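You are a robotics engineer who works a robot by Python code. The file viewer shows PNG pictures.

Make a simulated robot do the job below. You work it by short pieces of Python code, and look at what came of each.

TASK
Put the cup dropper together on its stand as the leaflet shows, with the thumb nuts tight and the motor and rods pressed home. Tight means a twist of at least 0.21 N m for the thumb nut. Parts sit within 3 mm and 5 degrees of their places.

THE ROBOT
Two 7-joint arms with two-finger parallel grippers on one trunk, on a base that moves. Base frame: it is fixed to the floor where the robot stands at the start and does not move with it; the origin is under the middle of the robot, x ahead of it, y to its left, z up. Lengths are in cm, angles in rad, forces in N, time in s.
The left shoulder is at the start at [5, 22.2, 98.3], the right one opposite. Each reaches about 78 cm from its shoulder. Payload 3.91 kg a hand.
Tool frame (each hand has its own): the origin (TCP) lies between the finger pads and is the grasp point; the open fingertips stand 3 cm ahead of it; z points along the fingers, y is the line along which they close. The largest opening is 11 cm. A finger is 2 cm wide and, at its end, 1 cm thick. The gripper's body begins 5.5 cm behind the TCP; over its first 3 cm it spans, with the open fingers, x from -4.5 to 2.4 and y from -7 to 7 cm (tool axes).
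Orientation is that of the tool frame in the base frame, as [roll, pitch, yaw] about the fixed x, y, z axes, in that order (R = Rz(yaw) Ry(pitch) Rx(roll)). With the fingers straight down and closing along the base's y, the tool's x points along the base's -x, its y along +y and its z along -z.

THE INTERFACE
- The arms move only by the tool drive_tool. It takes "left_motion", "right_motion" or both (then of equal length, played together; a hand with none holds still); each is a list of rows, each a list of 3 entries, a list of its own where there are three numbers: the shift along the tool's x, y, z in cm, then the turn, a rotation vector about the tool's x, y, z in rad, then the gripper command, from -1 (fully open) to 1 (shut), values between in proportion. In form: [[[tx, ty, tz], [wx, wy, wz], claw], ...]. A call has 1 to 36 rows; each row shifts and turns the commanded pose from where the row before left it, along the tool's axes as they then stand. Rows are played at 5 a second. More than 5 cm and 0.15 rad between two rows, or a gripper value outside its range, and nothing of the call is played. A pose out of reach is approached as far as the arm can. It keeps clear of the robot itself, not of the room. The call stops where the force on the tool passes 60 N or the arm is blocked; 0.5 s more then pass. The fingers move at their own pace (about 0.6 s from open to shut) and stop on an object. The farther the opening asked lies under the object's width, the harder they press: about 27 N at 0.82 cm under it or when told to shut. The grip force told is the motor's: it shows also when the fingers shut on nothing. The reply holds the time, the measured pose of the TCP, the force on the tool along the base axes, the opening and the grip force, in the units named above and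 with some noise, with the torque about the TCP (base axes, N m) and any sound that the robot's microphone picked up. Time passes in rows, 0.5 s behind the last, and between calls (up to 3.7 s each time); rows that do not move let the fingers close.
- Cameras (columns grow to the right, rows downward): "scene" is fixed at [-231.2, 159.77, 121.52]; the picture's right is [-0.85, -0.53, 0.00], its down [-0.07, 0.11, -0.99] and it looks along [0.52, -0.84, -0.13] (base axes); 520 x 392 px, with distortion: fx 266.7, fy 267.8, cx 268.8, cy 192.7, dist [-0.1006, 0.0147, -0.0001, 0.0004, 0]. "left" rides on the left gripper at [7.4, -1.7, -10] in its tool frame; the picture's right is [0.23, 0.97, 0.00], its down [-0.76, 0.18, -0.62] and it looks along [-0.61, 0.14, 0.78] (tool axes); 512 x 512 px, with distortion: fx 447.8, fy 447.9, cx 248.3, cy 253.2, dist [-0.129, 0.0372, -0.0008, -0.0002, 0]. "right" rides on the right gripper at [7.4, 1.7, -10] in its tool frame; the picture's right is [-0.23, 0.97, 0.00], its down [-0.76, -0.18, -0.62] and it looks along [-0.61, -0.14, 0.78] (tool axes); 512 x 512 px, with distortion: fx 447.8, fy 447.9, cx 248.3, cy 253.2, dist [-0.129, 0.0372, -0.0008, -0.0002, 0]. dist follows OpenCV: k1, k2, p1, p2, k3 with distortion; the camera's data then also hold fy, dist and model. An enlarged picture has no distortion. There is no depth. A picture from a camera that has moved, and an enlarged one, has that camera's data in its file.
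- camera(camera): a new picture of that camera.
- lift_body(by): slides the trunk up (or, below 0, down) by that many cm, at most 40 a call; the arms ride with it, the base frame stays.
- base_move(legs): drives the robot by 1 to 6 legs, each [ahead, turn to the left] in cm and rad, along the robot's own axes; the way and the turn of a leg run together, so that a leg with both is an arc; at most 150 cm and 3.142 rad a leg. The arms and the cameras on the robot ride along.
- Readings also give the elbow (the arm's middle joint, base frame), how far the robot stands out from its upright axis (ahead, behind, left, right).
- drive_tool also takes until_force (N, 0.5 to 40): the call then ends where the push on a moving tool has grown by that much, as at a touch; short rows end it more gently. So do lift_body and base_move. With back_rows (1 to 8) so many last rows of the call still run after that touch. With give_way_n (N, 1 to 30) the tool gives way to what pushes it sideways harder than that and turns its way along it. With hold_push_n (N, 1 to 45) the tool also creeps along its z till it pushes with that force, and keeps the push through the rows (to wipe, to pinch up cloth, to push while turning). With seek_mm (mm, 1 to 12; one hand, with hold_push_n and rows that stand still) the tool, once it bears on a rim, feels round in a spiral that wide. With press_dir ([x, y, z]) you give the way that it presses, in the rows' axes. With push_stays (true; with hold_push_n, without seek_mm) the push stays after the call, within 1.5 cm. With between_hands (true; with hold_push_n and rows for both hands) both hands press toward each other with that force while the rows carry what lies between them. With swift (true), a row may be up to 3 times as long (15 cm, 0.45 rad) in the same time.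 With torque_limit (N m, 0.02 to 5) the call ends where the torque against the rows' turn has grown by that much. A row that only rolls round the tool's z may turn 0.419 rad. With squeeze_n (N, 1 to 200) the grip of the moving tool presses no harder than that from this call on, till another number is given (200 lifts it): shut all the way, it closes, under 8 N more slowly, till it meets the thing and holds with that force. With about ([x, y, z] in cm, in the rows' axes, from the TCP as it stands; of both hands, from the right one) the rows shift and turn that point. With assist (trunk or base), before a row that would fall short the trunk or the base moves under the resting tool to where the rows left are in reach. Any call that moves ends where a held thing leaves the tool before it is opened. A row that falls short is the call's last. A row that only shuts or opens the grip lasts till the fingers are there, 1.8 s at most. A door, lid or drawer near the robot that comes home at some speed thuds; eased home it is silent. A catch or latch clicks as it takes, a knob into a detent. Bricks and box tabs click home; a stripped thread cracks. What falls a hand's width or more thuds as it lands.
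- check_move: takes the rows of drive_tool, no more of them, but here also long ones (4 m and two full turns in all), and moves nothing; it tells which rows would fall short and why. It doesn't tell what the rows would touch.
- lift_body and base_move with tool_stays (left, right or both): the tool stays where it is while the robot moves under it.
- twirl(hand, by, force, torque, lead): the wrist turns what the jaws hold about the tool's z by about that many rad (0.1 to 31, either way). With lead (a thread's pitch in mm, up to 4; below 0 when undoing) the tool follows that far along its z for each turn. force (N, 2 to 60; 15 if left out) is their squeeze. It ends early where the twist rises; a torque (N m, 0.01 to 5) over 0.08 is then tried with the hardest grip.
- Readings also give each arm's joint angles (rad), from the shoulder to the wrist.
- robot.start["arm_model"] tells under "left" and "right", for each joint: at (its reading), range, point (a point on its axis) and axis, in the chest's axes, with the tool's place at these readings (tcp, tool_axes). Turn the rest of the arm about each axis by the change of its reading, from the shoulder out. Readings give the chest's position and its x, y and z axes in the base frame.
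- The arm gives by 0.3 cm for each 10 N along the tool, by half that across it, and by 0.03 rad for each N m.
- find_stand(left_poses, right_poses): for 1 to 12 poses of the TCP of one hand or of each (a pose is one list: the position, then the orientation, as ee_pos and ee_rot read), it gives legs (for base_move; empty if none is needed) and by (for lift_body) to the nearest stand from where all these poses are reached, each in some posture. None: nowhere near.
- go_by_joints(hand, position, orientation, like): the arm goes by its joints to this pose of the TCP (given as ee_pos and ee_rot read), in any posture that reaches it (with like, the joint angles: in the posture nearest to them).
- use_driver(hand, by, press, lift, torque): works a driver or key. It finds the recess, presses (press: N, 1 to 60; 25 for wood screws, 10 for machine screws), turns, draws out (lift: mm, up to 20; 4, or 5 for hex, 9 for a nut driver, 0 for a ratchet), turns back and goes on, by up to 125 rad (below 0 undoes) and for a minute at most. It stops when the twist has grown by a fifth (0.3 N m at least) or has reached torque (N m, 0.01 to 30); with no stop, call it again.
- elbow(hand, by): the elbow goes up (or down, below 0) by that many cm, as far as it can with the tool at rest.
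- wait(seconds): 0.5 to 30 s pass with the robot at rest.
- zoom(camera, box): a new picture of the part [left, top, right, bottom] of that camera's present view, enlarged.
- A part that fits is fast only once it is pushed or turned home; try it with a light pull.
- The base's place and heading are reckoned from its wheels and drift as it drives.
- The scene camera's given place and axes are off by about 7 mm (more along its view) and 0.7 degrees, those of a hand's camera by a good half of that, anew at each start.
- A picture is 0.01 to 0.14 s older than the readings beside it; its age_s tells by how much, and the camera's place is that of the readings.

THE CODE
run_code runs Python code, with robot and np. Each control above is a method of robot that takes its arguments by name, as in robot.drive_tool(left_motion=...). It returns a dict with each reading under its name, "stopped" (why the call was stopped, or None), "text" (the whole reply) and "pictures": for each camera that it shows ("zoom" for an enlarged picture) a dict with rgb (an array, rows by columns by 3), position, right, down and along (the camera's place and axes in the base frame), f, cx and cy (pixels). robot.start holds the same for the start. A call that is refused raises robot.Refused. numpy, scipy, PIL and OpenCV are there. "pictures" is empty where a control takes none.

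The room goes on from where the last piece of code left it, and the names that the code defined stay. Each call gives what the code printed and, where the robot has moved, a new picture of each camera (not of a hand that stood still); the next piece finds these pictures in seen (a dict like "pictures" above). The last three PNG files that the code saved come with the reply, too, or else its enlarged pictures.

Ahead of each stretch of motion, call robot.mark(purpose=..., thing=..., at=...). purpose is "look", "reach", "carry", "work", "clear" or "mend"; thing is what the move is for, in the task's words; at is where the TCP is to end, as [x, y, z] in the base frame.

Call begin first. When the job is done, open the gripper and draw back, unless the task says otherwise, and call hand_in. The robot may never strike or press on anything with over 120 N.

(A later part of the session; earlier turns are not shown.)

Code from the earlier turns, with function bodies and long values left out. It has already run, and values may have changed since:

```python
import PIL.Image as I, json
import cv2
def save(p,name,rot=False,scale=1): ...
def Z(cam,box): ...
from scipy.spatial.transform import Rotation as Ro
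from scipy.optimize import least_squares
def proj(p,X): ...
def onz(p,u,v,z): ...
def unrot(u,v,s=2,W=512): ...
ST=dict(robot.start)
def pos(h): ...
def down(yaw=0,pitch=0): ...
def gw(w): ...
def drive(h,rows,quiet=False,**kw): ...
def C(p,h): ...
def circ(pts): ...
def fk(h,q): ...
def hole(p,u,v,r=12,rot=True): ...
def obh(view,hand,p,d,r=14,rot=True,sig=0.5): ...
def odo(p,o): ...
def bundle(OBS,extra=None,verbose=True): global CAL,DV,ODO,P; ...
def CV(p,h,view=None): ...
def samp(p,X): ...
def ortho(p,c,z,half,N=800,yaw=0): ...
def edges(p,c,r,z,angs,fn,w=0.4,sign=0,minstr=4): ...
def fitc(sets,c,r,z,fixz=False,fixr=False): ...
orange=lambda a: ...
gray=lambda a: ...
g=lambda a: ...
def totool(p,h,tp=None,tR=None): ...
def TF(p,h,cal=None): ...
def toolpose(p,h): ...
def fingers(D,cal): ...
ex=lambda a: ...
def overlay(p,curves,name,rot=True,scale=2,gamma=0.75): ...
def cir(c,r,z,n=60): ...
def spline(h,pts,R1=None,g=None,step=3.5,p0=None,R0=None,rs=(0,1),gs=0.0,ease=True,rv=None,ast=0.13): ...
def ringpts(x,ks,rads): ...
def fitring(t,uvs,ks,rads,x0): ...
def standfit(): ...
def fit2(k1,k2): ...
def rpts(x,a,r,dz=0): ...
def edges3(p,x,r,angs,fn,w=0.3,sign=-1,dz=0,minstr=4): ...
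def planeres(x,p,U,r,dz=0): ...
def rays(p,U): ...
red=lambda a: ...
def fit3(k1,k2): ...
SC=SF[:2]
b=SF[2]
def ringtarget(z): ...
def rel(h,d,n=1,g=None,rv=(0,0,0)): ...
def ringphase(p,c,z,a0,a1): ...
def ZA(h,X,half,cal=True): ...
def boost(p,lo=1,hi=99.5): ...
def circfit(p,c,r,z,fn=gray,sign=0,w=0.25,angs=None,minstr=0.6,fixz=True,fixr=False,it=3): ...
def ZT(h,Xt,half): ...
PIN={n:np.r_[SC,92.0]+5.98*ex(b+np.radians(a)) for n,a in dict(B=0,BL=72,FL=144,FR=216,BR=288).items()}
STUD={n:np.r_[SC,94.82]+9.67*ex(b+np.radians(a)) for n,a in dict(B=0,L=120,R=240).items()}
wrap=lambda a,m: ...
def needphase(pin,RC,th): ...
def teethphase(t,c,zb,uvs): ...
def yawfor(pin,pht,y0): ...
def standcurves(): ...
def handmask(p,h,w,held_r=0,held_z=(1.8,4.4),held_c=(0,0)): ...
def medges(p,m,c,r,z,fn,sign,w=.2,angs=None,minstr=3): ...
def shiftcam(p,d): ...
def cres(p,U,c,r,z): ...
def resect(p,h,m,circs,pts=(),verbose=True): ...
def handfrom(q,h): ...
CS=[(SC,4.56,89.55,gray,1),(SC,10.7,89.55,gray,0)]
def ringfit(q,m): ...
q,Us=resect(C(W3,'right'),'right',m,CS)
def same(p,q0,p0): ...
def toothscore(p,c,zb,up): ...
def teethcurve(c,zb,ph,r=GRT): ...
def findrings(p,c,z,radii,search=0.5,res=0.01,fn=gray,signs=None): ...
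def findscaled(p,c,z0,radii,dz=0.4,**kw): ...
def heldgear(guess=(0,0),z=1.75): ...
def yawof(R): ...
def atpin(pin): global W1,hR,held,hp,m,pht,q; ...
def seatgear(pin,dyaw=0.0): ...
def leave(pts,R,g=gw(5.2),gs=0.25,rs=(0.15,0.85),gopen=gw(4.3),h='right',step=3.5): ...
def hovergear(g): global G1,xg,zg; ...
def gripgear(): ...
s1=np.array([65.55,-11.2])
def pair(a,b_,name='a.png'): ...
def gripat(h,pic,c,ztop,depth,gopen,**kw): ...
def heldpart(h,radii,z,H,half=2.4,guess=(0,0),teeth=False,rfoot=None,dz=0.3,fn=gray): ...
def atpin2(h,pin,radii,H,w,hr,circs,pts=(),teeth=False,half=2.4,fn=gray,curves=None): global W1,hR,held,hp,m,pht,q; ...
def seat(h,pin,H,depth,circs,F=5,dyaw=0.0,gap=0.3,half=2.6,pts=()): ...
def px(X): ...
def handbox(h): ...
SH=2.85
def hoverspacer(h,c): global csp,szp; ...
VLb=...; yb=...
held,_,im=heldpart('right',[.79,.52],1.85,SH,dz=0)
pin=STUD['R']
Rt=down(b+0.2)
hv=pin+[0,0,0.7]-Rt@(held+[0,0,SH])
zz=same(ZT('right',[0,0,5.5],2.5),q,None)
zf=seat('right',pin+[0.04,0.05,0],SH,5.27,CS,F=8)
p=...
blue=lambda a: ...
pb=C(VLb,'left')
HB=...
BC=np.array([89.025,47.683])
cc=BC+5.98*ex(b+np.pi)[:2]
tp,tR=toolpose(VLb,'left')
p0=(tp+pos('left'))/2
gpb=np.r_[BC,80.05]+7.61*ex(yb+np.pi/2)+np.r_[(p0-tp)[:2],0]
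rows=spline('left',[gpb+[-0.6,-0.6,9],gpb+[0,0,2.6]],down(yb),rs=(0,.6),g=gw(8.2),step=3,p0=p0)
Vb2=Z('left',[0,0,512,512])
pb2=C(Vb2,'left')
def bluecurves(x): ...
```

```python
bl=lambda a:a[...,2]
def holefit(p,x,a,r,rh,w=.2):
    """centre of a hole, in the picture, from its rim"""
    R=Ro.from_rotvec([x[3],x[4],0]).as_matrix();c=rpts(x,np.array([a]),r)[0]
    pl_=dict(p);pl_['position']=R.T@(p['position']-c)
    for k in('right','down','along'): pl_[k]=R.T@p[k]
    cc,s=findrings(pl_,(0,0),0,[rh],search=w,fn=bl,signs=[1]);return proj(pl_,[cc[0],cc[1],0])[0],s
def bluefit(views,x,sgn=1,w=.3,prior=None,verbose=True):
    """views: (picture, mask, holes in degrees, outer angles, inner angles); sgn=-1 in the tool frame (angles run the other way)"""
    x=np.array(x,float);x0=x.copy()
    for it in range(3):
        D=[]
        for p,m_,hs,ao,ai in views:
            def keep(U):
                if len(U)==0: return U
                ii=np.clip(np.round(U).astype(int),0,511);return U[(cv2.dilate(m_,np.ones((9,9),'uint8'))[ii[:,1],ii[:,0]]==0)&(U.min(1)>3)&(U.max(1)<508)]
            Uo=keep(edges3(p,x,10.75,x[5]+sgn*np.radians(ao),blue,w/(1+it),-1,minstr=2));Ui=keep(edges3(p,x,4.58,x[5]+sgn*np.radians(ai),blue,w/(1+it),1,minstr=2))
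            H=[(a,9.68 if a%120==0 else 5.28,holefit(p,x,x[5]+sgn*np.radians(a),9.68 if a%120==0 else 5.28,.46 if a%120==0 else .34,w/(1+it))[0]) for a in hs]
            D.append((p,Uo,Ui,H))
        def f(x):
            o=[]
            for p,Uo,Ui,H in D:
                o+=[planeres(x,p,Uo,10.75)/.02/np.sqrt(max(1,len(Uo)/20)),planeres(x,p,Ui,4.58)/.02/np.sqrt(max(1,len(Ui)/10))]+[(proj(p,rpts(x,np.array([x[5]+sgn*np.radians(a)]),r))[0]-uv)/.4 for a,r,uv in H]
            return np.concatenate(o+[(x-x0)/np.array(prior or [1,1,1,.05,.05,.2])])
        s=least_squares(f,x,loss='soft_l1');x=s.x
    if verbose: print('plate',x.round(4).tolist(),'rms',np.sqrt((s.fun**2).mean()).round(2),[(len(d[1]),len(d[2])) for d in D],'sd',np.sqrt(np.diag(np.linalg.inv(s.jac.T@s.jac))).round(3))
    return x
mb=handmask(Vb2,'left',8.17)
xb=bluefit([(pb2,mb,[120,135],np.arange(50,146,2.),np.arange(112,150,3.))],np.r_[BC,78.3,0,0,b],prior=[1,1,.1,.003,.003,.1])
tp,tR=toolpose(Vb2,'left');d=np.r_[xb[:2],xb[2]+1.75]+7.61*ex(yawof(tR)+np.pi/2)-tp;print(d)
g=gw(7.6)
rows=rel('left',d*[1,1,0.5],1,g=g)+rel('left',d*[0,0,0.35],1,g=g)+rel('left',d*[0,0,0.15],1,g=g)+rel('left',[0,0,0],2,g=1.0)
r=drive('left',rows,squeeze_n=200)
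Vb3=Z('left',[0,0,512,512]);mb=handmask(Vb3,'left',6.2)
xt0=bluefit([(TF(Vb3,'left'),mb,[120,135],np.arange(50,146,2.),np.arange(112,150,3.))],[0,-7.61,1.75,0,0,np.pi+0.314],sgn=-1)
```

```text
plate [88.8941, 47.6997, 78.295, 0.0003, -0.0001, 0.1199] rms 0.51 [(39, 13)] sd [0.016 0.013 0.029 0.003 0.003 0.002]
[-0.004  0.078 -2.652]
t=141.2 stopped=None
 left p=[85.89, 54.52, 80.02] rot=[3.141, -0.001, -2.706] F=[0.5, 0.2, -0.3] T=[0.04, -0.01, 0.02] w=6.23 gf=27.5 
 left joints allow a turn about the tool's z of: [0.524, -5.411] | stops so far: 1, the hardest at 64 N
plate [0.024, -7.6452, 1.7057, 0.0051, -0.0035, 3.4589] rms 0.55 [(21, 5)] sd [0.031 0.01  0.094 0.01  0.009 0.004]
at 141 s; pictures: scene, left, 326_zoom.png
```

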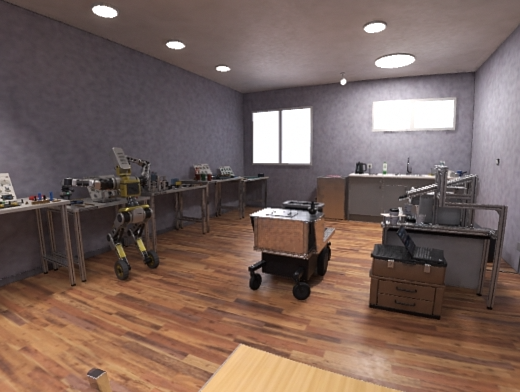

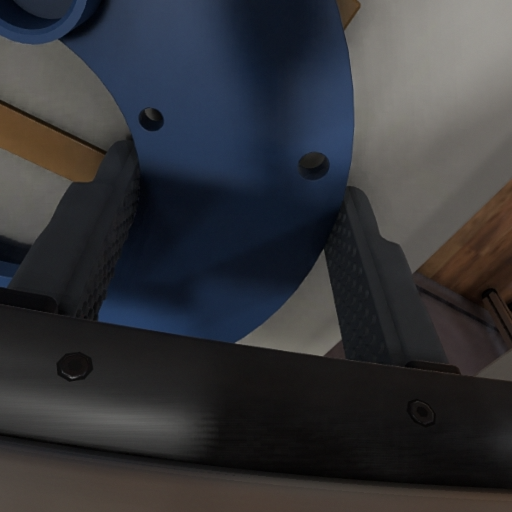

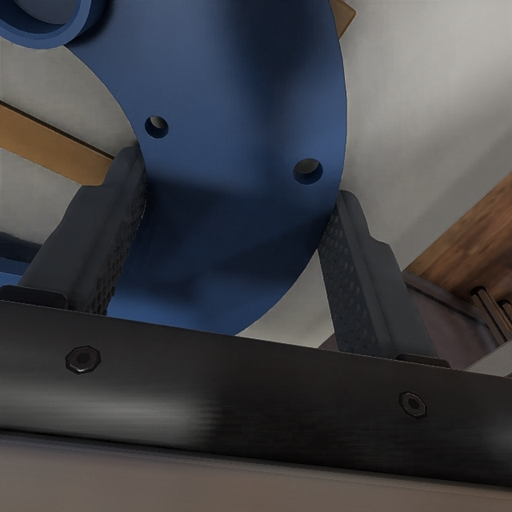

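```python
p=pos('left')
robot.mark(purpose='carry',thing='blue plate',at=[71.0,22.6,94.8])
rows=rel('left',[0,0,0.8],1)+spline('left',[p+[0,0,5],[84.5,52,94],[82,47,101]],p0=p+[0,0,.8],step=2.6)
r=drive('left',rows)
Vb4=Z('left',[0,0,512,512])
xt1=bluefit([(TF(Vb4,'left'),mb,[120,135],np.arange(50,146,2.),np.arange(112,150,3.))],xt0,sgn=-1)
print(np.abs(Vb4['rgb'].astype(int)-Vb3['rgb']).mean())
z=Z('scene',[62,160,122,205]);save(z,'a.png',False,2)
```

```text
t=143.8 stopped=None
 left p=[81.84, 47.09, 101.15] rot=[3.135, 0.002, -2.709] F=[0.4, -0.6, -2.6] T=[0.24, 0.1, -0.02] w=6.23 gf=27.2 
 left joints allow a turn about the tool's z of: [0.698, -5.236] | stops so far: 1, the hardest at 64 N
plate [0.0069, -7.6384, 1.7146, 0.0049, -0.0072, 3.454] rms 0.51 [(21, 5)] sd [0.035 0.011 0.101 0.011 0.01  0.005]
19.644363403320312
at 144 s; pictures: scene, left, a.png
```

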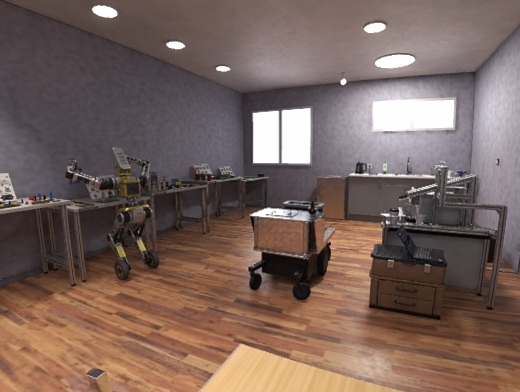

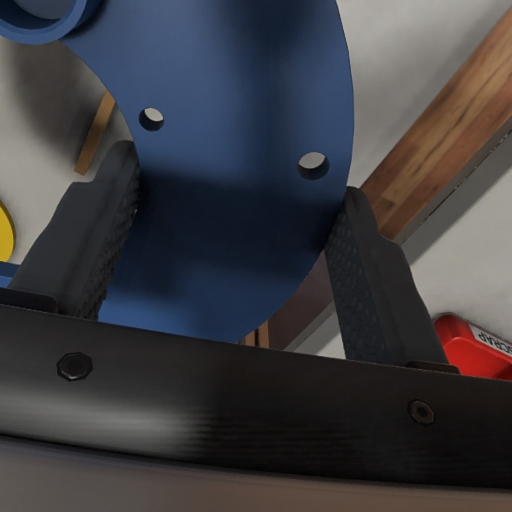

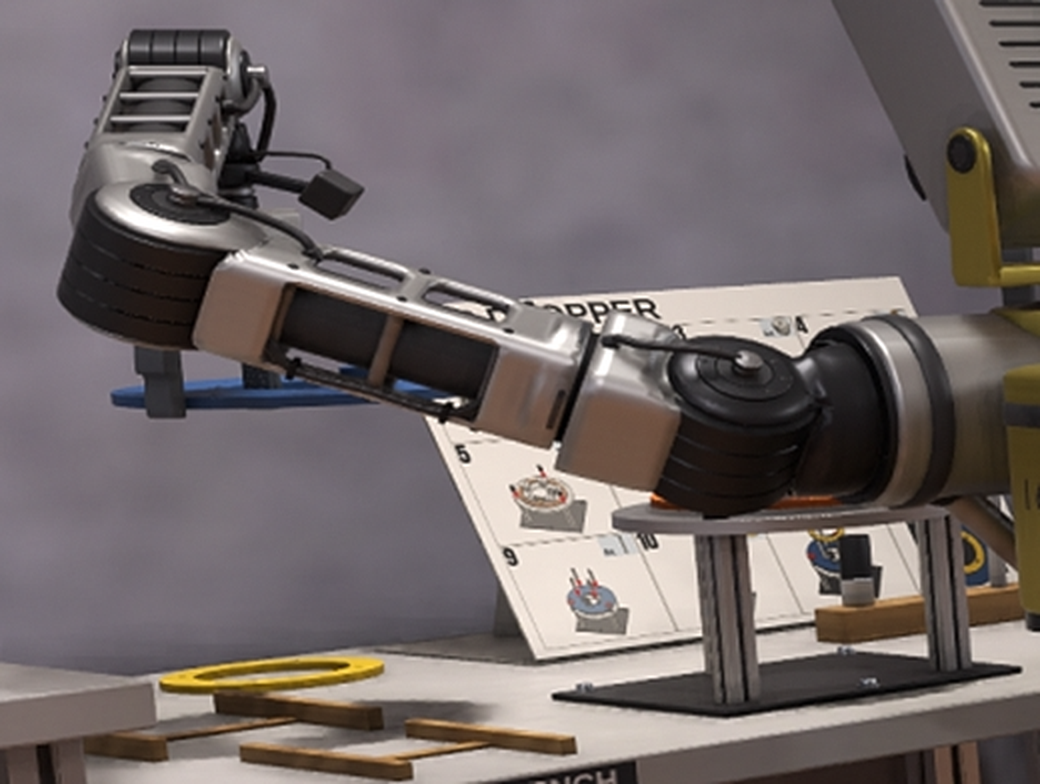

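```python
xt=np.array([0.015,-7.64,1.71,0,0,3.456])
Rt=down(b+0.314);hv=np.r_[SC,96.5]-Rt@xt[:3];print(hv)
rows=spline('left',[[76.5,35,101.5],hv+[0.6,1.6,2.6],hv],Rt,step=2.8)
r=drive('left',rows)
Vb5=Z('left',[0,0,512,512]);VR=Z('right',[245,70,512,337]);VRf=Z('right',[0,0,512,512])
def plateworld(hp,hR,xt):
    R=hR@Ro.from_rotvec([xt[3],xt[4],0]).as_matrix();n=-R[:,2];dv=R@ex(xt[5])
    return np.r_[hp+hR@xt[:3],-n[1],n[0],np.arctan2(dv[1],dv[0])]
tp,tR=toolpose(Vb5,'left');xw=plateworld(tp,tR,xt);print(xw)
sv=[(cir(q_,.28,q_[2],12),(255,255,0)) for q_ in STUD.values()]+[(cir(SC,10.7,89.55,144),(0,255,255))]
overlay(C(Vb5,'left'),bluecurves(xw)+sv,'a.png');_=overlay(C(VR,'right'),bluecurves(xw)+sv,'b.png')
```

```text
[71.039 22.631 98.21 ]
t=146.6 stopped=None
 left p=[70.98, 22.57, 98.39] rot=[-3.137, -0.003, -2.706] F=[0.3, -0.7, -3.3] T=[0.17, 0.1, 0.01] w=6.23 gf=27.1 
 left joints allow a turn about the tool's z of: [1.745, -4.887] | stops so far: 1, the hardest at 64 N
[74.249 15.829 96.678 -0.005  0.001  0.123]
at 147 s; pictures: scene, left, a.png, b.png
```

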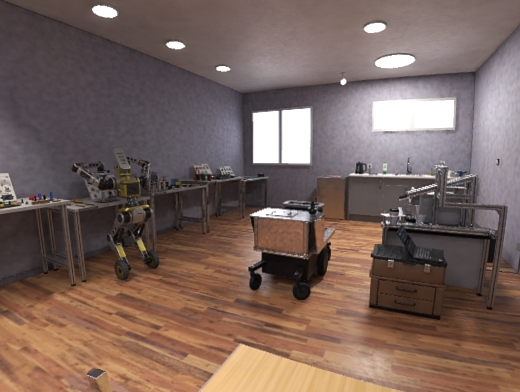

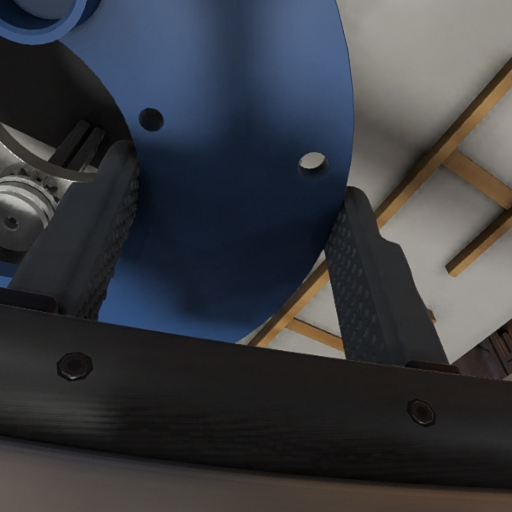

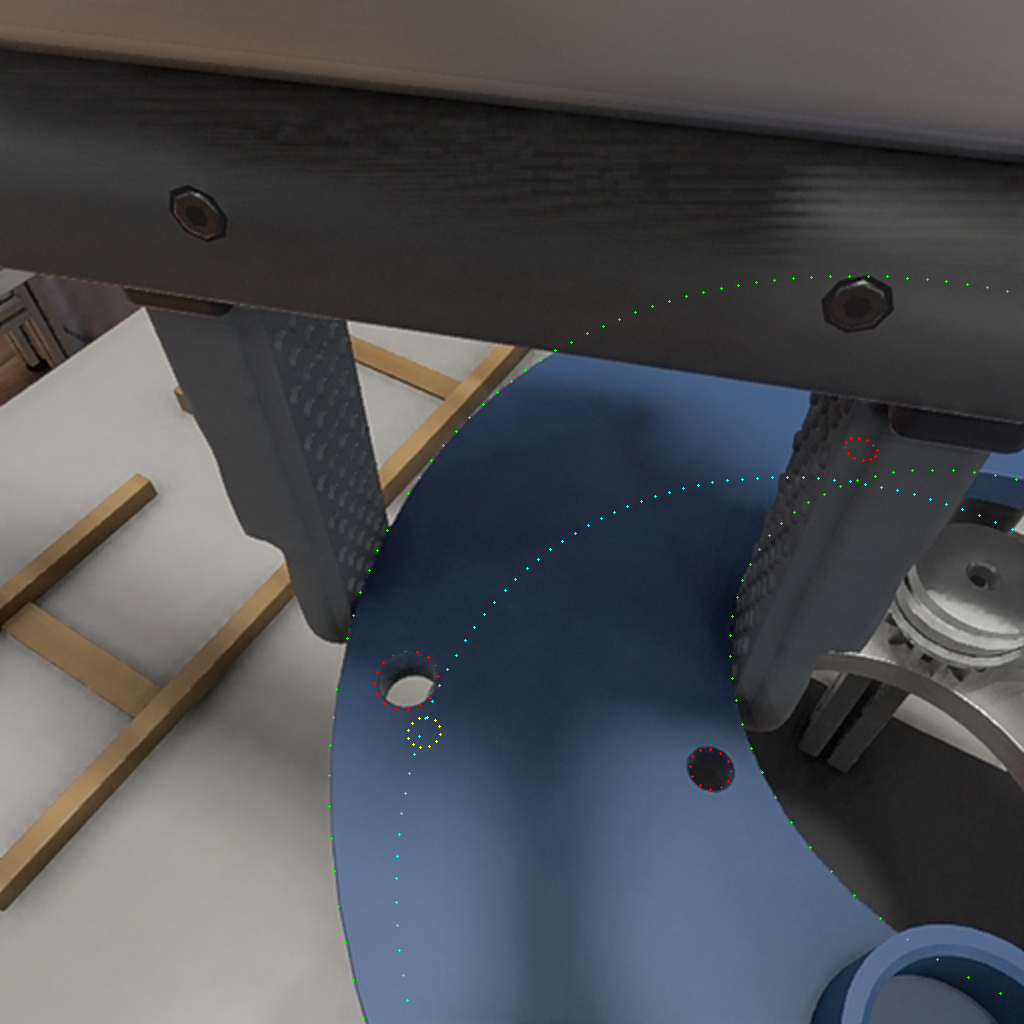

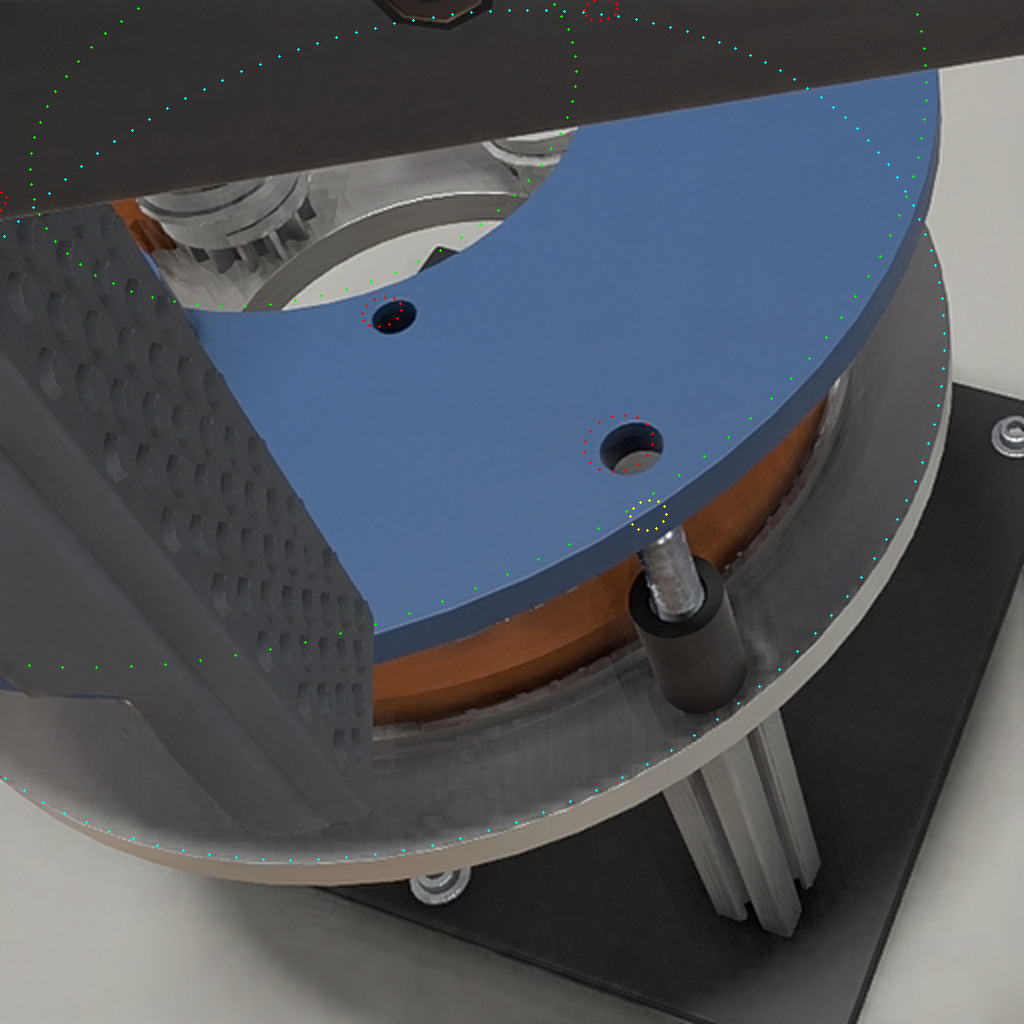

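```python
mR=handmask(VR,'right',11)
qR,_=resect(C(VR,'right'),'right',mR,[(SC,4.56,89.55,gray,1,np.radians(np.arange(40,100,2.))),(SC,10.7,89.55,gray,0,np.radians(np.arange(195,325,2.)))],[(STUD['R'],unrot(651,517)),(PIN['FR']+[0,0,.35],unrot(421,516)),(PIN['BR']+[0,0,.35],unrot(699,265))])
print(proj(qR,[STUD['R'],PIN['FR']+[0,0,.35],PIN['BR']+[0,0,.35]])-np.array([unrot(651,517),unrot(421,516),unrot(699,265)]))
Vg=Z('left',[0,110,140,250]);pg=C(Vg,'left');cg,s=findrings(pg,PIN['B'],92.35,[1.56,.405]);print(cg-PIN['B'][:2],s)
qL,_=resect(C(Vb5,'left'),'left',mb,[(SC,4.56,89.55,gray,1,np.radians(np.arange(-5,45,1.5)))],[(PIN['B']+[0,0,.35],proj(C(Vb5,'left'),np.r_[cg,92.35])[0])])
hp,hR=handfrom(qL,'left');xw=plateworld(hp,hR,xt);print('left says',xw,'reading',pos('left'),hp)
vR=(qR,mR,[240,225],np.arange(290,320,2.),np.arange(212,262,3.))
vL=(qL,mb,[120,135],np.arange(50,146,2.),np.arange(112,150,3.))
x0=xw.copy();x0[:2]=SC+[.1,-.1]
xr=bluefit([vR],x0,prior=[1,1,.06,.005,.005,.1],w=.35)
xj=bluefit([vR,vL],xr,prior=[1,1,.1,.01,.01,.1])
for nm,x in(('left',xw),('right',xr),('joint',xj)): print(nm,[(n,(rpts(x,np.array([x[5]+np.radians(a)]),9.68)[0]-STUD[n]).round(2).tolist()) for n,a in(('B',0),('L',120),('R',240))])
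pair(overlay(qL,bluecurves(xj)+standcurves(),None),overlay(qR,bluecurves(xj)+sv,None))
```

```text
resect [ 0.03  0.   -0.14] [0.0049, -0.001, 0.0008] [(29, -0.002, 0.008), (53, 0.002, 0.007)]
[[-0.362  0.082]
 [-0.901 -0.888]
 [-1.297 -0.528]]
[-0.04  0.19] 0.427
resect [-0.02 -0.17  0.02] [-0.0006, 0.0001, -0.0004] [(9, -0.002, 0.012)]
left says [74.23  15.646 96.699 -0.006  0.002  0.123] reading [70.98 22.57 98.39] [71.013 22.584 98.375]
plate [74.244, 15.648, 96.6518, -0.0089, 0.0026, 0.1221] rms 0.47 [(0, 17)] sd [0.04  0.063 0.06  0.006 0.004 0.004]
plate [74.2432, 15.6539, 96.6658, -0.0056, 0.0015, 0.1242] rms 0.65 [(0, 17), (20, 5)] sd [0.011 0.011 0.02  0.001 0.004 0.001]
left [('B', [-0.01, -0.03, 1.86]), ('L', [-0.03, -0.05, 1.84]), ('R', [-0.0, -0.06, 1.93])]
right [('B', [0.01, -0.03, 1.8]), ('L', [-0.02, -0.05, 1.78]), ('R', [0.01, -0.06, 1.92])]
joint [('B', [0.01, -0.01, 1.83]), ('L', [-0.03, -0.05, 1.81]), ('R', [0.03, -0.06, 1.9])]
at 147 s; pictures: a.png
```

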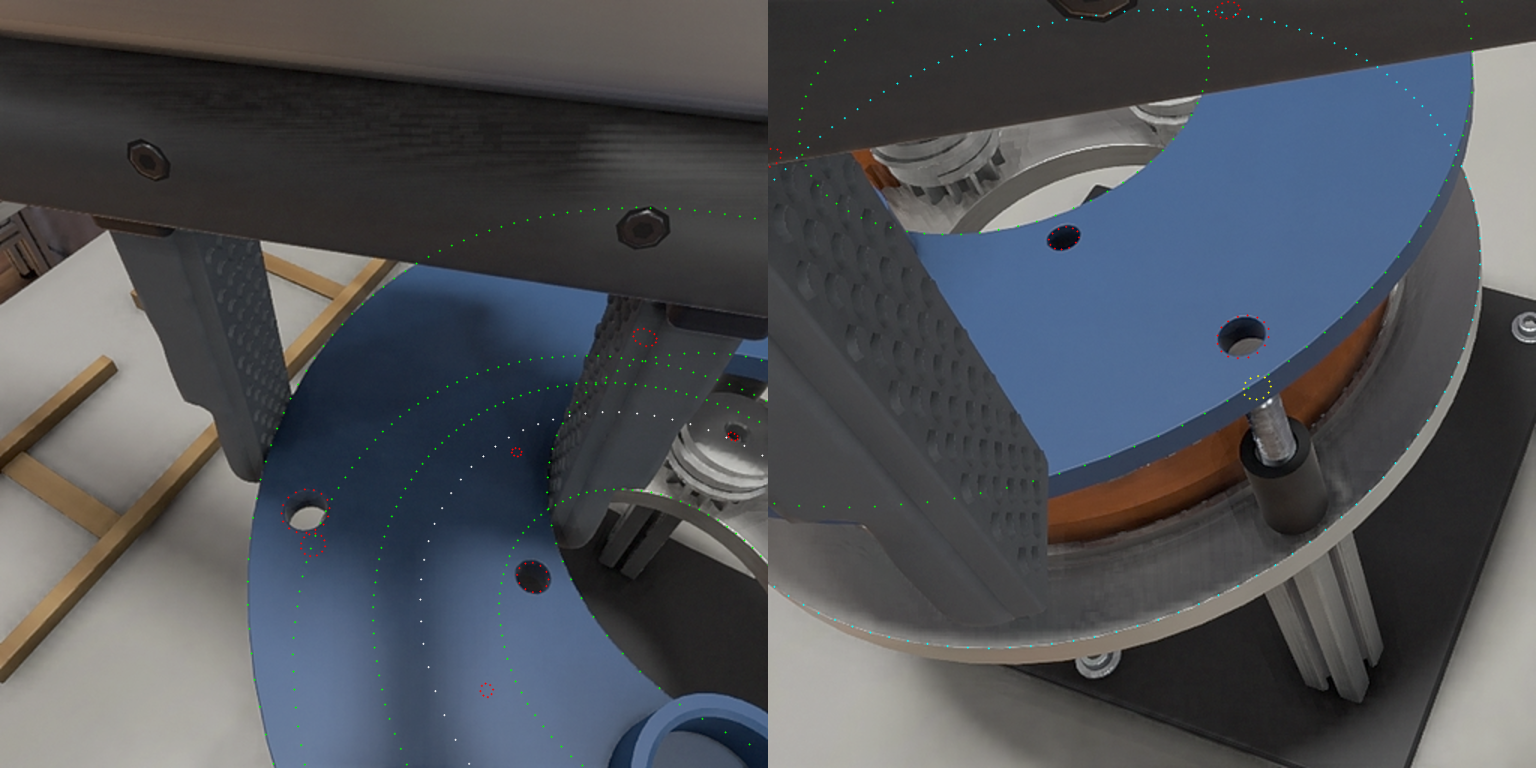

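```python
rows=rel('left',[0,0.045,-0.9],1,rv=[0.004,0,0])+rel('left',[0,0,-3.3],9)
r=drive('left',rows,until_force=9)
VR2=same(Z('right',[245,70,512,337]),qR,None);Vb6=Z('left',[0,0,512,512])
x0=xj.copy();x0[2]=pos('left')[2]-1.71
xr=bluefit([(VR2,mR,[225,315],np.arange(290,330,2.),np.arange(212,280,3.))],x0,prior=[1,1,.1,.005,.005,.1],w=.35)
pair(Vb6['rgb'][::-1,::-1],overlay(VR2,bluecurves(xr)+sv,None))
```

```text
t=149.3 stopped=stopped in row 10 (left hand): the force on the tool changed by as much as was asked; the commanded pose now lies on the row's line, as far along as the tool got
 left p=[71.02, 22.73, 94.84] rot=[-3.137, -0.002, -2.707] F=[-0.6, -0.4, -3.2] T=[0.15, 0.06, -0.11] w=6.23 gf=27.0 
 left joints allow a turn about the tool's z of: [1.745, -4.887] | stops so far: 1, the hardest at 64 N | stopped in row 10 (left hand): the force on the tool changed by as much as was asked; the commanded pose now lies on the row's line, as far along as the tool got
plate [74.3605, 15.8147, 93.0742, -0.0024, 0.0002, 0.1234] rms 0.49 [(9, 23)] sd [0.037 0.027 0.051 0.006 0.004 0.004]
at 149 s; pictures: scene, left, a.png
```

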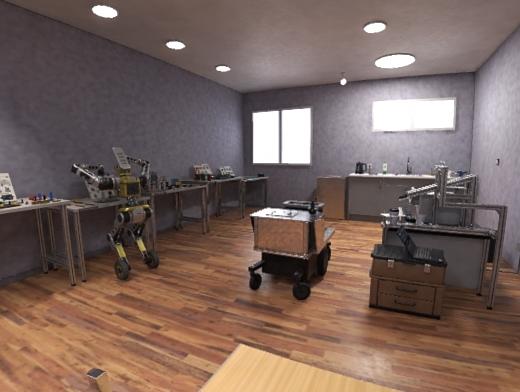

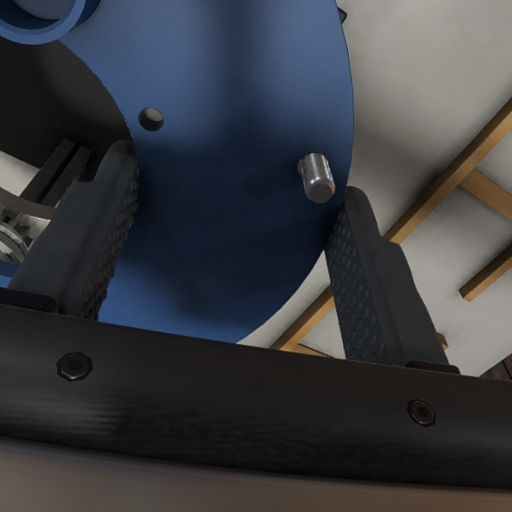

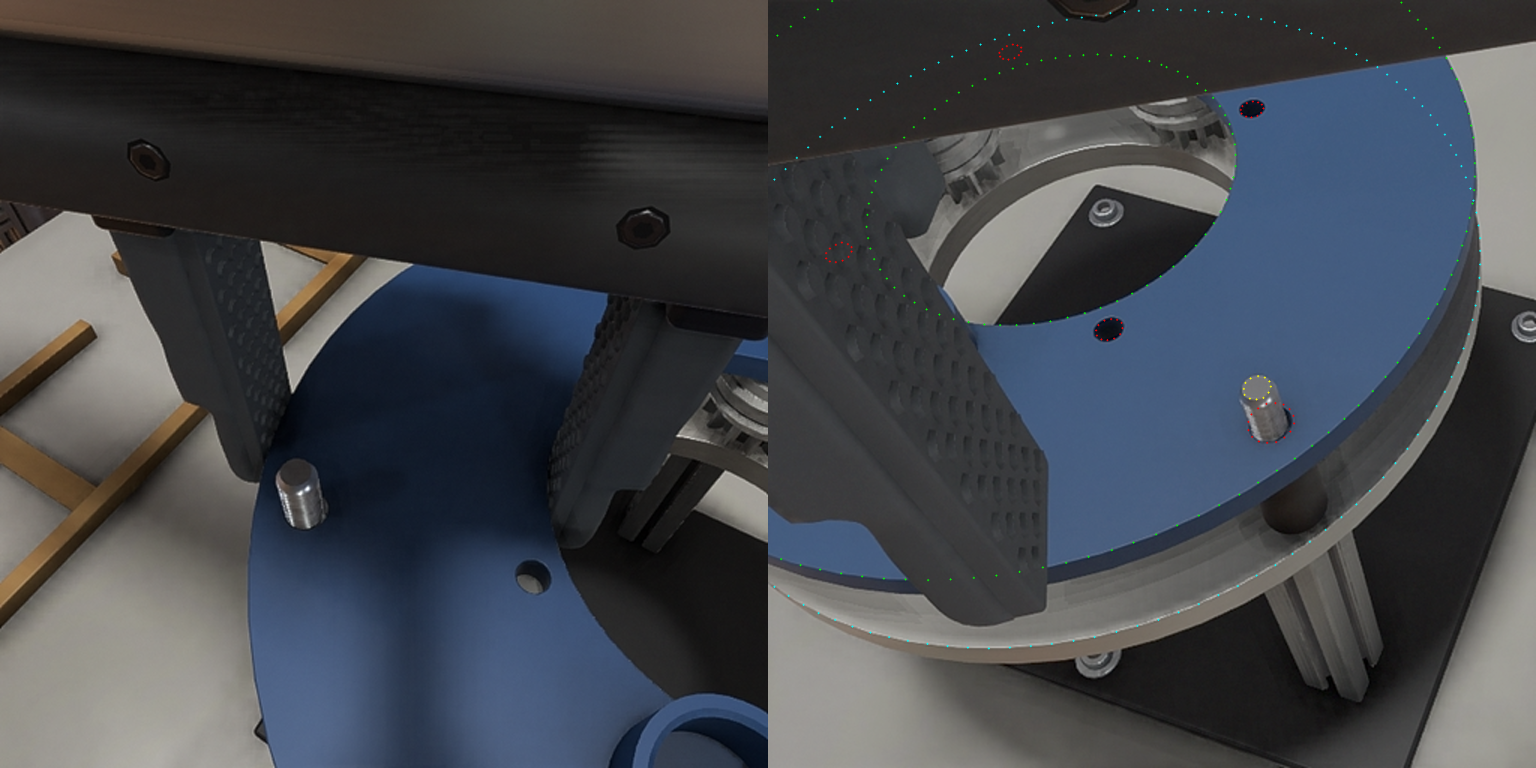

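```python
p=pos('left')
robot.mark(purpose='clear',thing='blue plate',at=[84,44,103])
leave([p+[0,0,3],p+[0.8,1.5,6.3],[78,35,103],[84,44,103]],down(b+0.1),h='left',gopen=gw(7.3),g=gw(5.0),gs=.6,rs=(.3,1),step=3.5)
VR3=same(Z('right',[245,70,512,337]),qR,None)
xP=bluefit([(VR3,mR,[225,315],np.arange(290,330,2.),np.arange(212,280,3.))],xr,prior=[1,1,.1,.005,.005,.1],w=.2)
n1=np.array([74.8,-13.6])
robot.mark(purpose='reach',thing='thumb nut',at=[74.8,-13.6,79.4])
r=drive('right',spline('right',[[71,-8,99],[74.3,-13,89],np.r_[n1,82.8]],down(b),rs=(0,.7),g=gw(5.0),step=3.4))
NZ=77.7
nz=ZA('right',np.r_[n1,77.0],2.5);nc=C(nz,'right');cn,s=findrings(nc,n1,NZ,[1.42,.5],fn=red);print(cn,s,toolpose(nz,'right')[0])
print(circfit(nc,cn,.5,NZ,fn=red,w=.1))
_=overlay(boost(nc),[(cir(cn,1.42,NZ),(0,255,0)),(cir(cn,.5,NZ,20),(0,255,0)),(cir(cn,1.42,76.1),(0,255,255))],'a.png',gamma=1)
```

```text
t=152.4 stopped=None
 left p=[84.13, 43.95, 103.01] rot=[-3.139, 0.001, -2.918] F=[-0.8, 0.8, 0.0] T=[0.0, 0.0, -0.01] w=5.01 gf=0.0 
 left joints allow a turn about the tool's z of: [0.524, -5.585] | stops so far: 1, the hardest at 64 N
plate [74.3756, 15.7573, 93.0741, 0.0005, 0.0004, 0.1204] rms 0.48 [(10, 23)] sd [0.037 0.027 0.05  0.005 0.004 0.004]
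t=154.9 stopped=None
 right p=[74.8, -13.51, 82.71] rot=[-3.135, -0.007, -3.022] F=[0.9, -0.8, 0.9] T=[-0.01, 0.03, -0.03] w=5.0 gf=0.0 
 right joints allow a turn about the tool's z of: [5.236, -0.698] | stops so far: 1, the hardest at 64 N
[ 74.98 -13.66] 0.529 [ 74.8   -13.593  82.772]
(array([ 74.957, -13.701,   0.462,  77.7  ]), np.float64(0.012), 72)
at 155 s; pictures: scene, right, left, a.png
```

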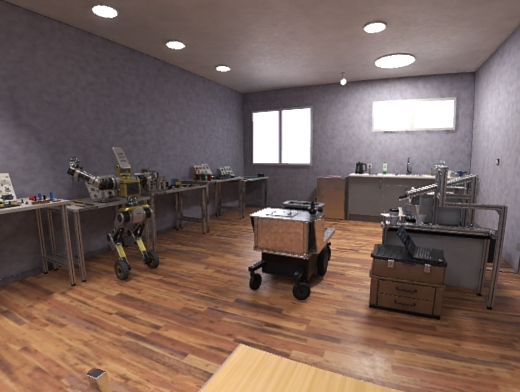

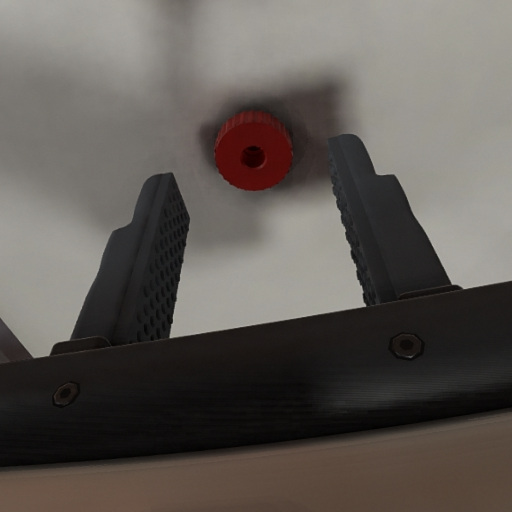

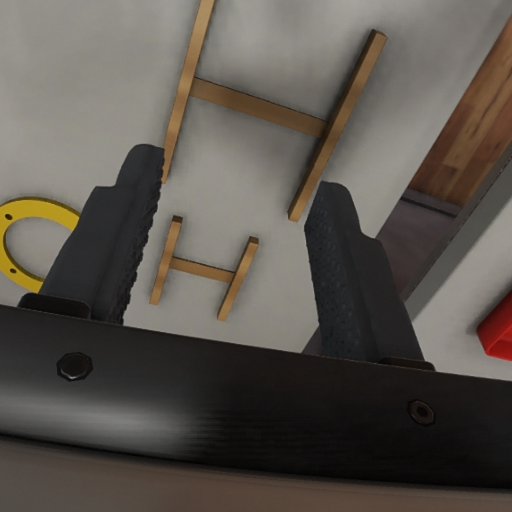

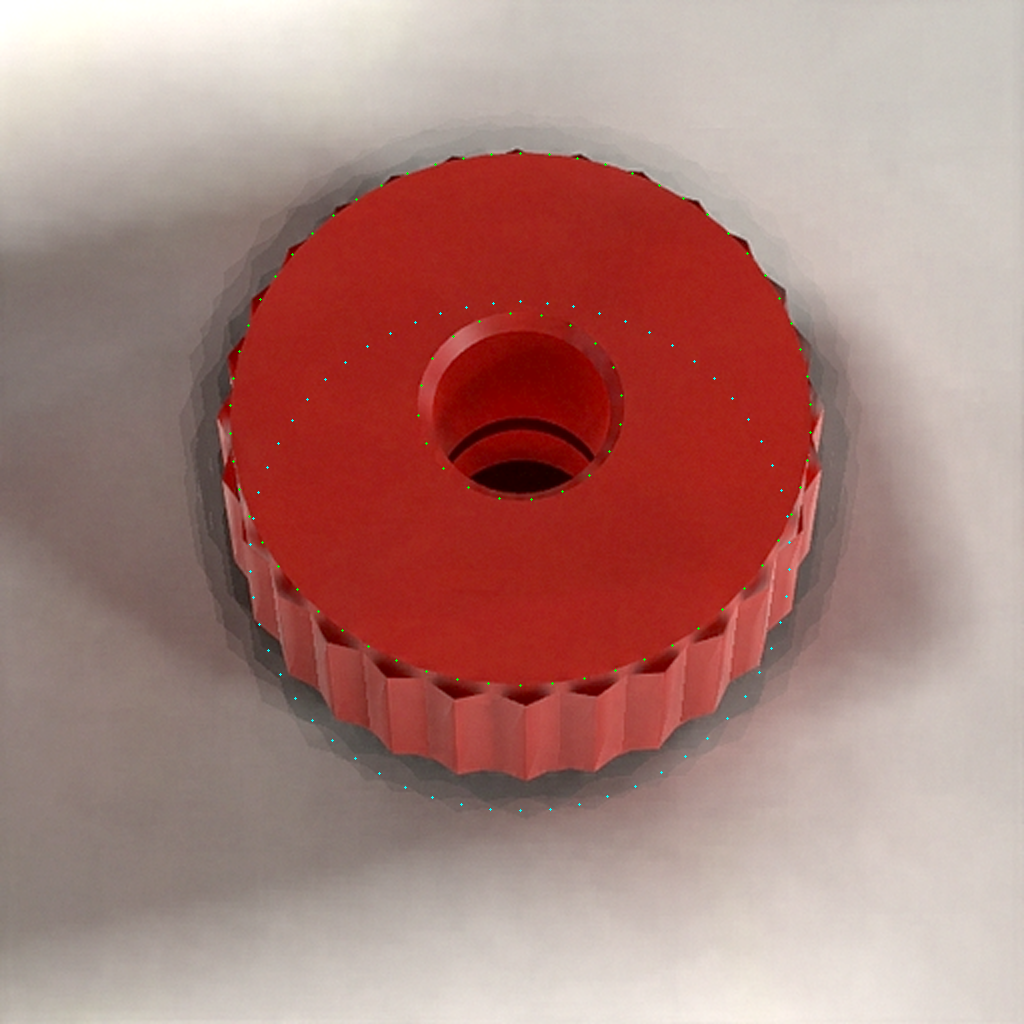

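```python
NH=1.6
gripat('right',nz,cn,NZ,1.0,4.3,squeeze_n=20);assert 2.6<ST['right_gripper_width']<3.2
held,_,im=heldpart('right',[1.42,.5],2.0,NH,dz=0.3,fn=red)
PC=np.array([74.30,15.72]);PZ=93.1
CB=[(PC,10.75,PZ,blue,-1),(PC,4.58,PZ,blue,1)]
def platecurves(): return bluecurves(np.r_[PC,PZ,0,0,b])+[(cir(q_,.28,q_[2],12),(255,255,0)) for q_ in STUD.values()]
pin=STUD['B'];Rt=down(b+0.2);hv=pin+[0,0,0.7]-Rt@(held+[0,0,NH]);p=pos('right')
rows=spline('right',[p+[0,0,3],[76,-10,92],[79.5,1,100],[82.8,13,101],hv],Rt,rs=(0.3,0.9),step=3.5)
print(len(rows),robot.check_move(right_motion=rows)['text'])
robot.mark(purpose='carry',thing='thumb nut',at=(hv-[0,0,0.8]).tolist())
r=drive('right',rows)
def atstud(pin):
    atpin2('right',pin,[1.42,.5],NH,2.95,1.6,CB,fn=red,curves=platecurves)
    zz=same(ZT('right',[0,0,4.8],2.5),q,None)
    overlay(boost(zz),[(cir(pin,.4,PZ,30),(0,255,0))],'b.png',gamma=1,scale=1)
atstud(pin)
```

```text
t=157.3 stopped=None
 right p=[75.04, -13.63, 79.83] rot=[3.14, 0.0, -3.021] F=[0.9, -0.1, 0.3] T=[-0.03, -0.01, 0.01] w=2.72 gf=16.2 
 right joints allow a turn about the tool's z of: [5.236, -0.698] | stops so far: 1, the hardest at 64 N
held [0.09 0.02] 2.0 0.368 teeth (0, 0)
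14 every row is in reach
t=160.6 stopped=None
 right p=[83.98, 17.13, 98.84] rot=[-3.139, -0.001, -2.821] F=[0.4, -0.5, -0.6] T=[0.04, -0.01, -0.01] w=2.72 gf=16.2 
 right joints allow a turn about the tool's z of: [5.76, -0.698] | stops so far: 1, the hardest at 64 N
held [0.08 0.02] 2.0 0.451 teeth (0, 0)
resect [ 0.07  0.01 -0.09] [-0.0002, 0.0009, 0.0] [(35, -0.0, 0.014), (14, -0.005, 0.01)]
reading [83.98 17.13 98.84] fit [84.015 17.049 98.706] foot - target [0.08  0.184 0.286]
at 161 s; pictures: scene, right, a.png, b.png
```

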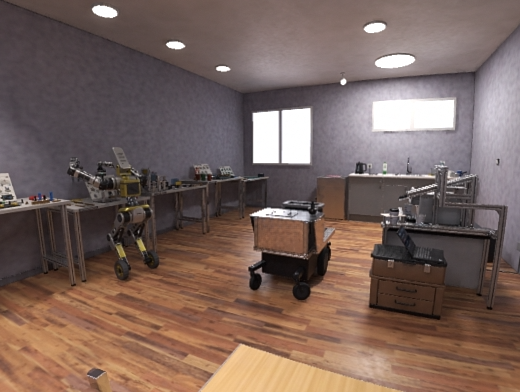

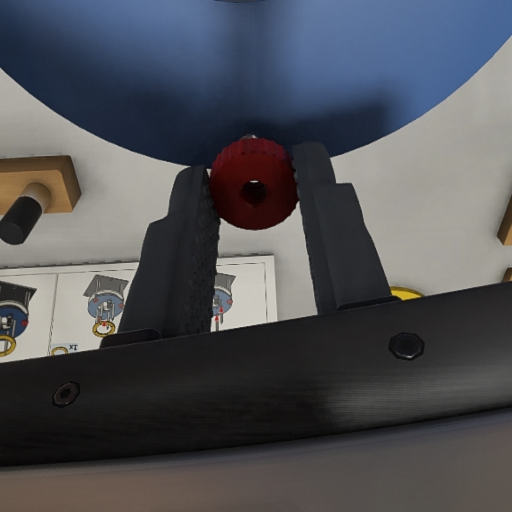

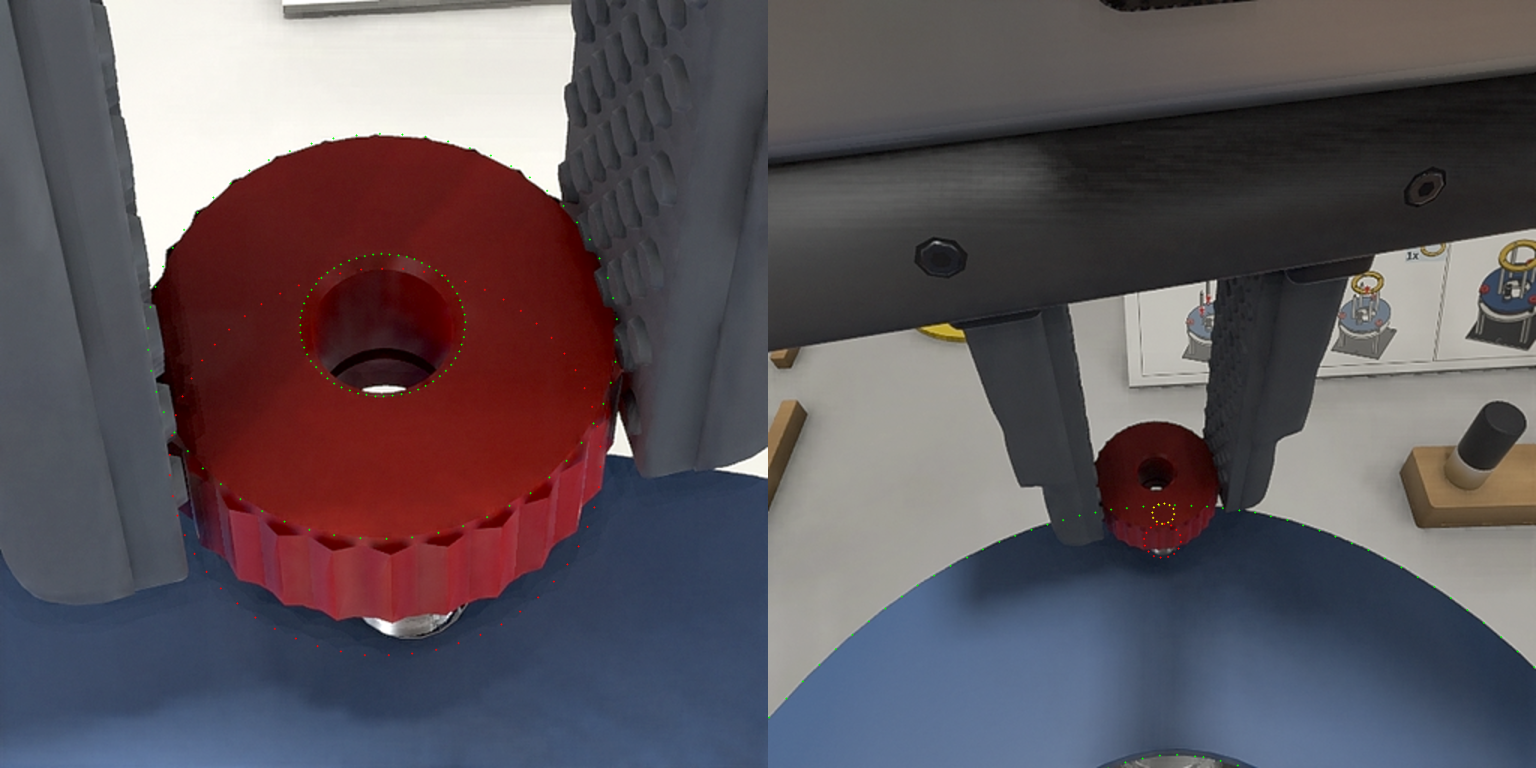

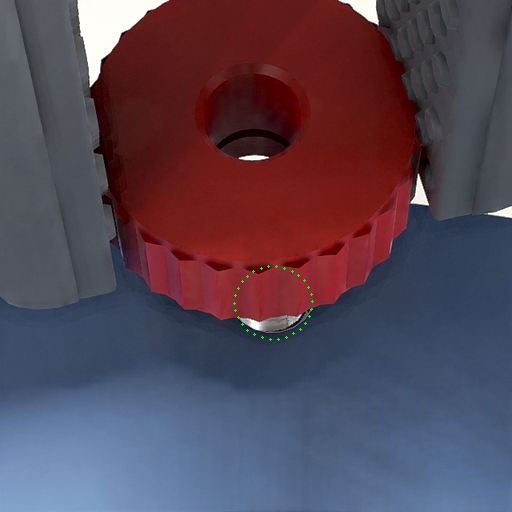

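```python
rows=rel('right',[-0.01,-0.17,0],1)+rel('right',[0,0,-1.2],6)
r=drive('right',rows,until_force=4)
def nutstate(dz=0.0):
    W=Z('right',[0,0,512,512]);mm=handmask(W,'right',max(2.95,ST['right_gripper_width']),1.6,(1.5,4));q2,_=resect(C(W,'right'),'right',mm,CB);hp2,hR2=handfrom(q2,'right')
    h2,_,im=heldpart('right',[1.42,.5],held[2],NH,dz=0.4,fn=red)
    print('nut top',hp2+hR2@h2,'hand',hp2);I.fromarray(im).resize((768,768),I.LANCZOS).save('a.png')
nutstate()
```

```text
t=162.4 stopped=None
 right p=[83.83, 16.85, 97.7] rot=[-3.141, -0.001, -2.821] F=[0.6, 0.8, 0.4] T=[0.03, 0.02, 0.02] w=2.72 gf=15.3 
 right joints allow a turn about the tool's z of: [5.76, -0.698] | stops so far: 1, the hardest at 64 N
resect [ 0.11  0.03 -0.26] [-0.0008, 0.0005, -0.0] [(31, 0.001, 0.012), (22, -0.001, 0.007)]
held [0.08 0.02] 2.0 0.489 teeth (0, 0)
nut top [83.881 16.874 95.589] hand [83.966 16.881 97.589]
at 162 s; pictures: scene, right, a.png
```

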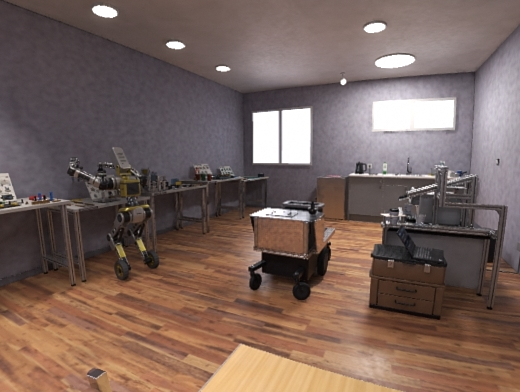

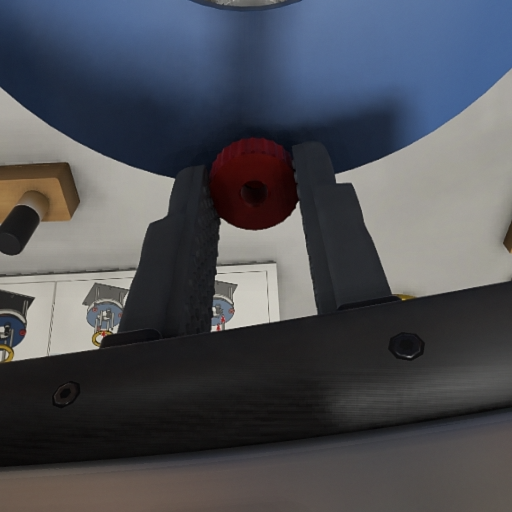

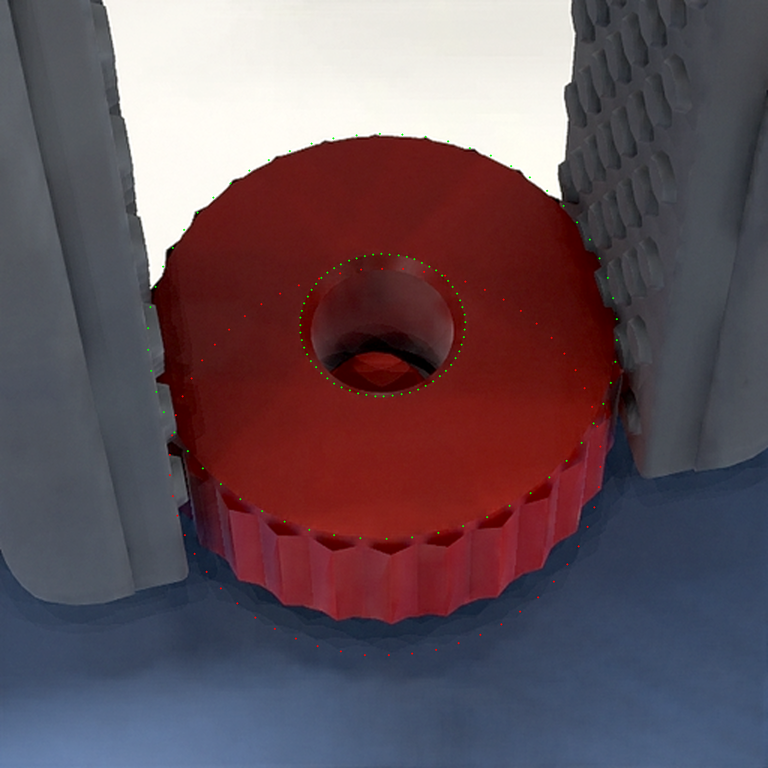

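```python
r=drive('right',rel('right',[0,0,-1.1],7),until_force=4)
nutstate()
```

```text
t=163.8 stopped=stopped in row 5 (right hand): the force on the tool changed by as much as was asked; the commanded pose now lies on the row's line, as far along as the tool got
 right p=[83.94, 16.93, 97.39] rot=[-3.141, -0.001, -2.821] F=[-0.5, 0.4, -0.5] T=[0.03, -0.05, -0.01] w=2.72 gf=15.8 
 right joints allow a turn about the tool's z of: [5.76, -0.698] | stops so far: 1, the hardest at 64 N | stopped in row 5 (right hand): the force on the tool changed by as much as was asked; the commanded pose now lies on the row's line, as far along as the tool got
resect [ 0.1   0.04 -0.24] [0.0015, 0.0022, -0.0] [(30, -0.001, 0.012), (24, -0.002, 0.011)]
held [0.01  0.017] 2.1 0.456 teeth (0, 0)
nut top [83.954 16.899 95.081] hand [83.974 16.882 97.181]
at 164 s; pictures: scene, right, a.png
```

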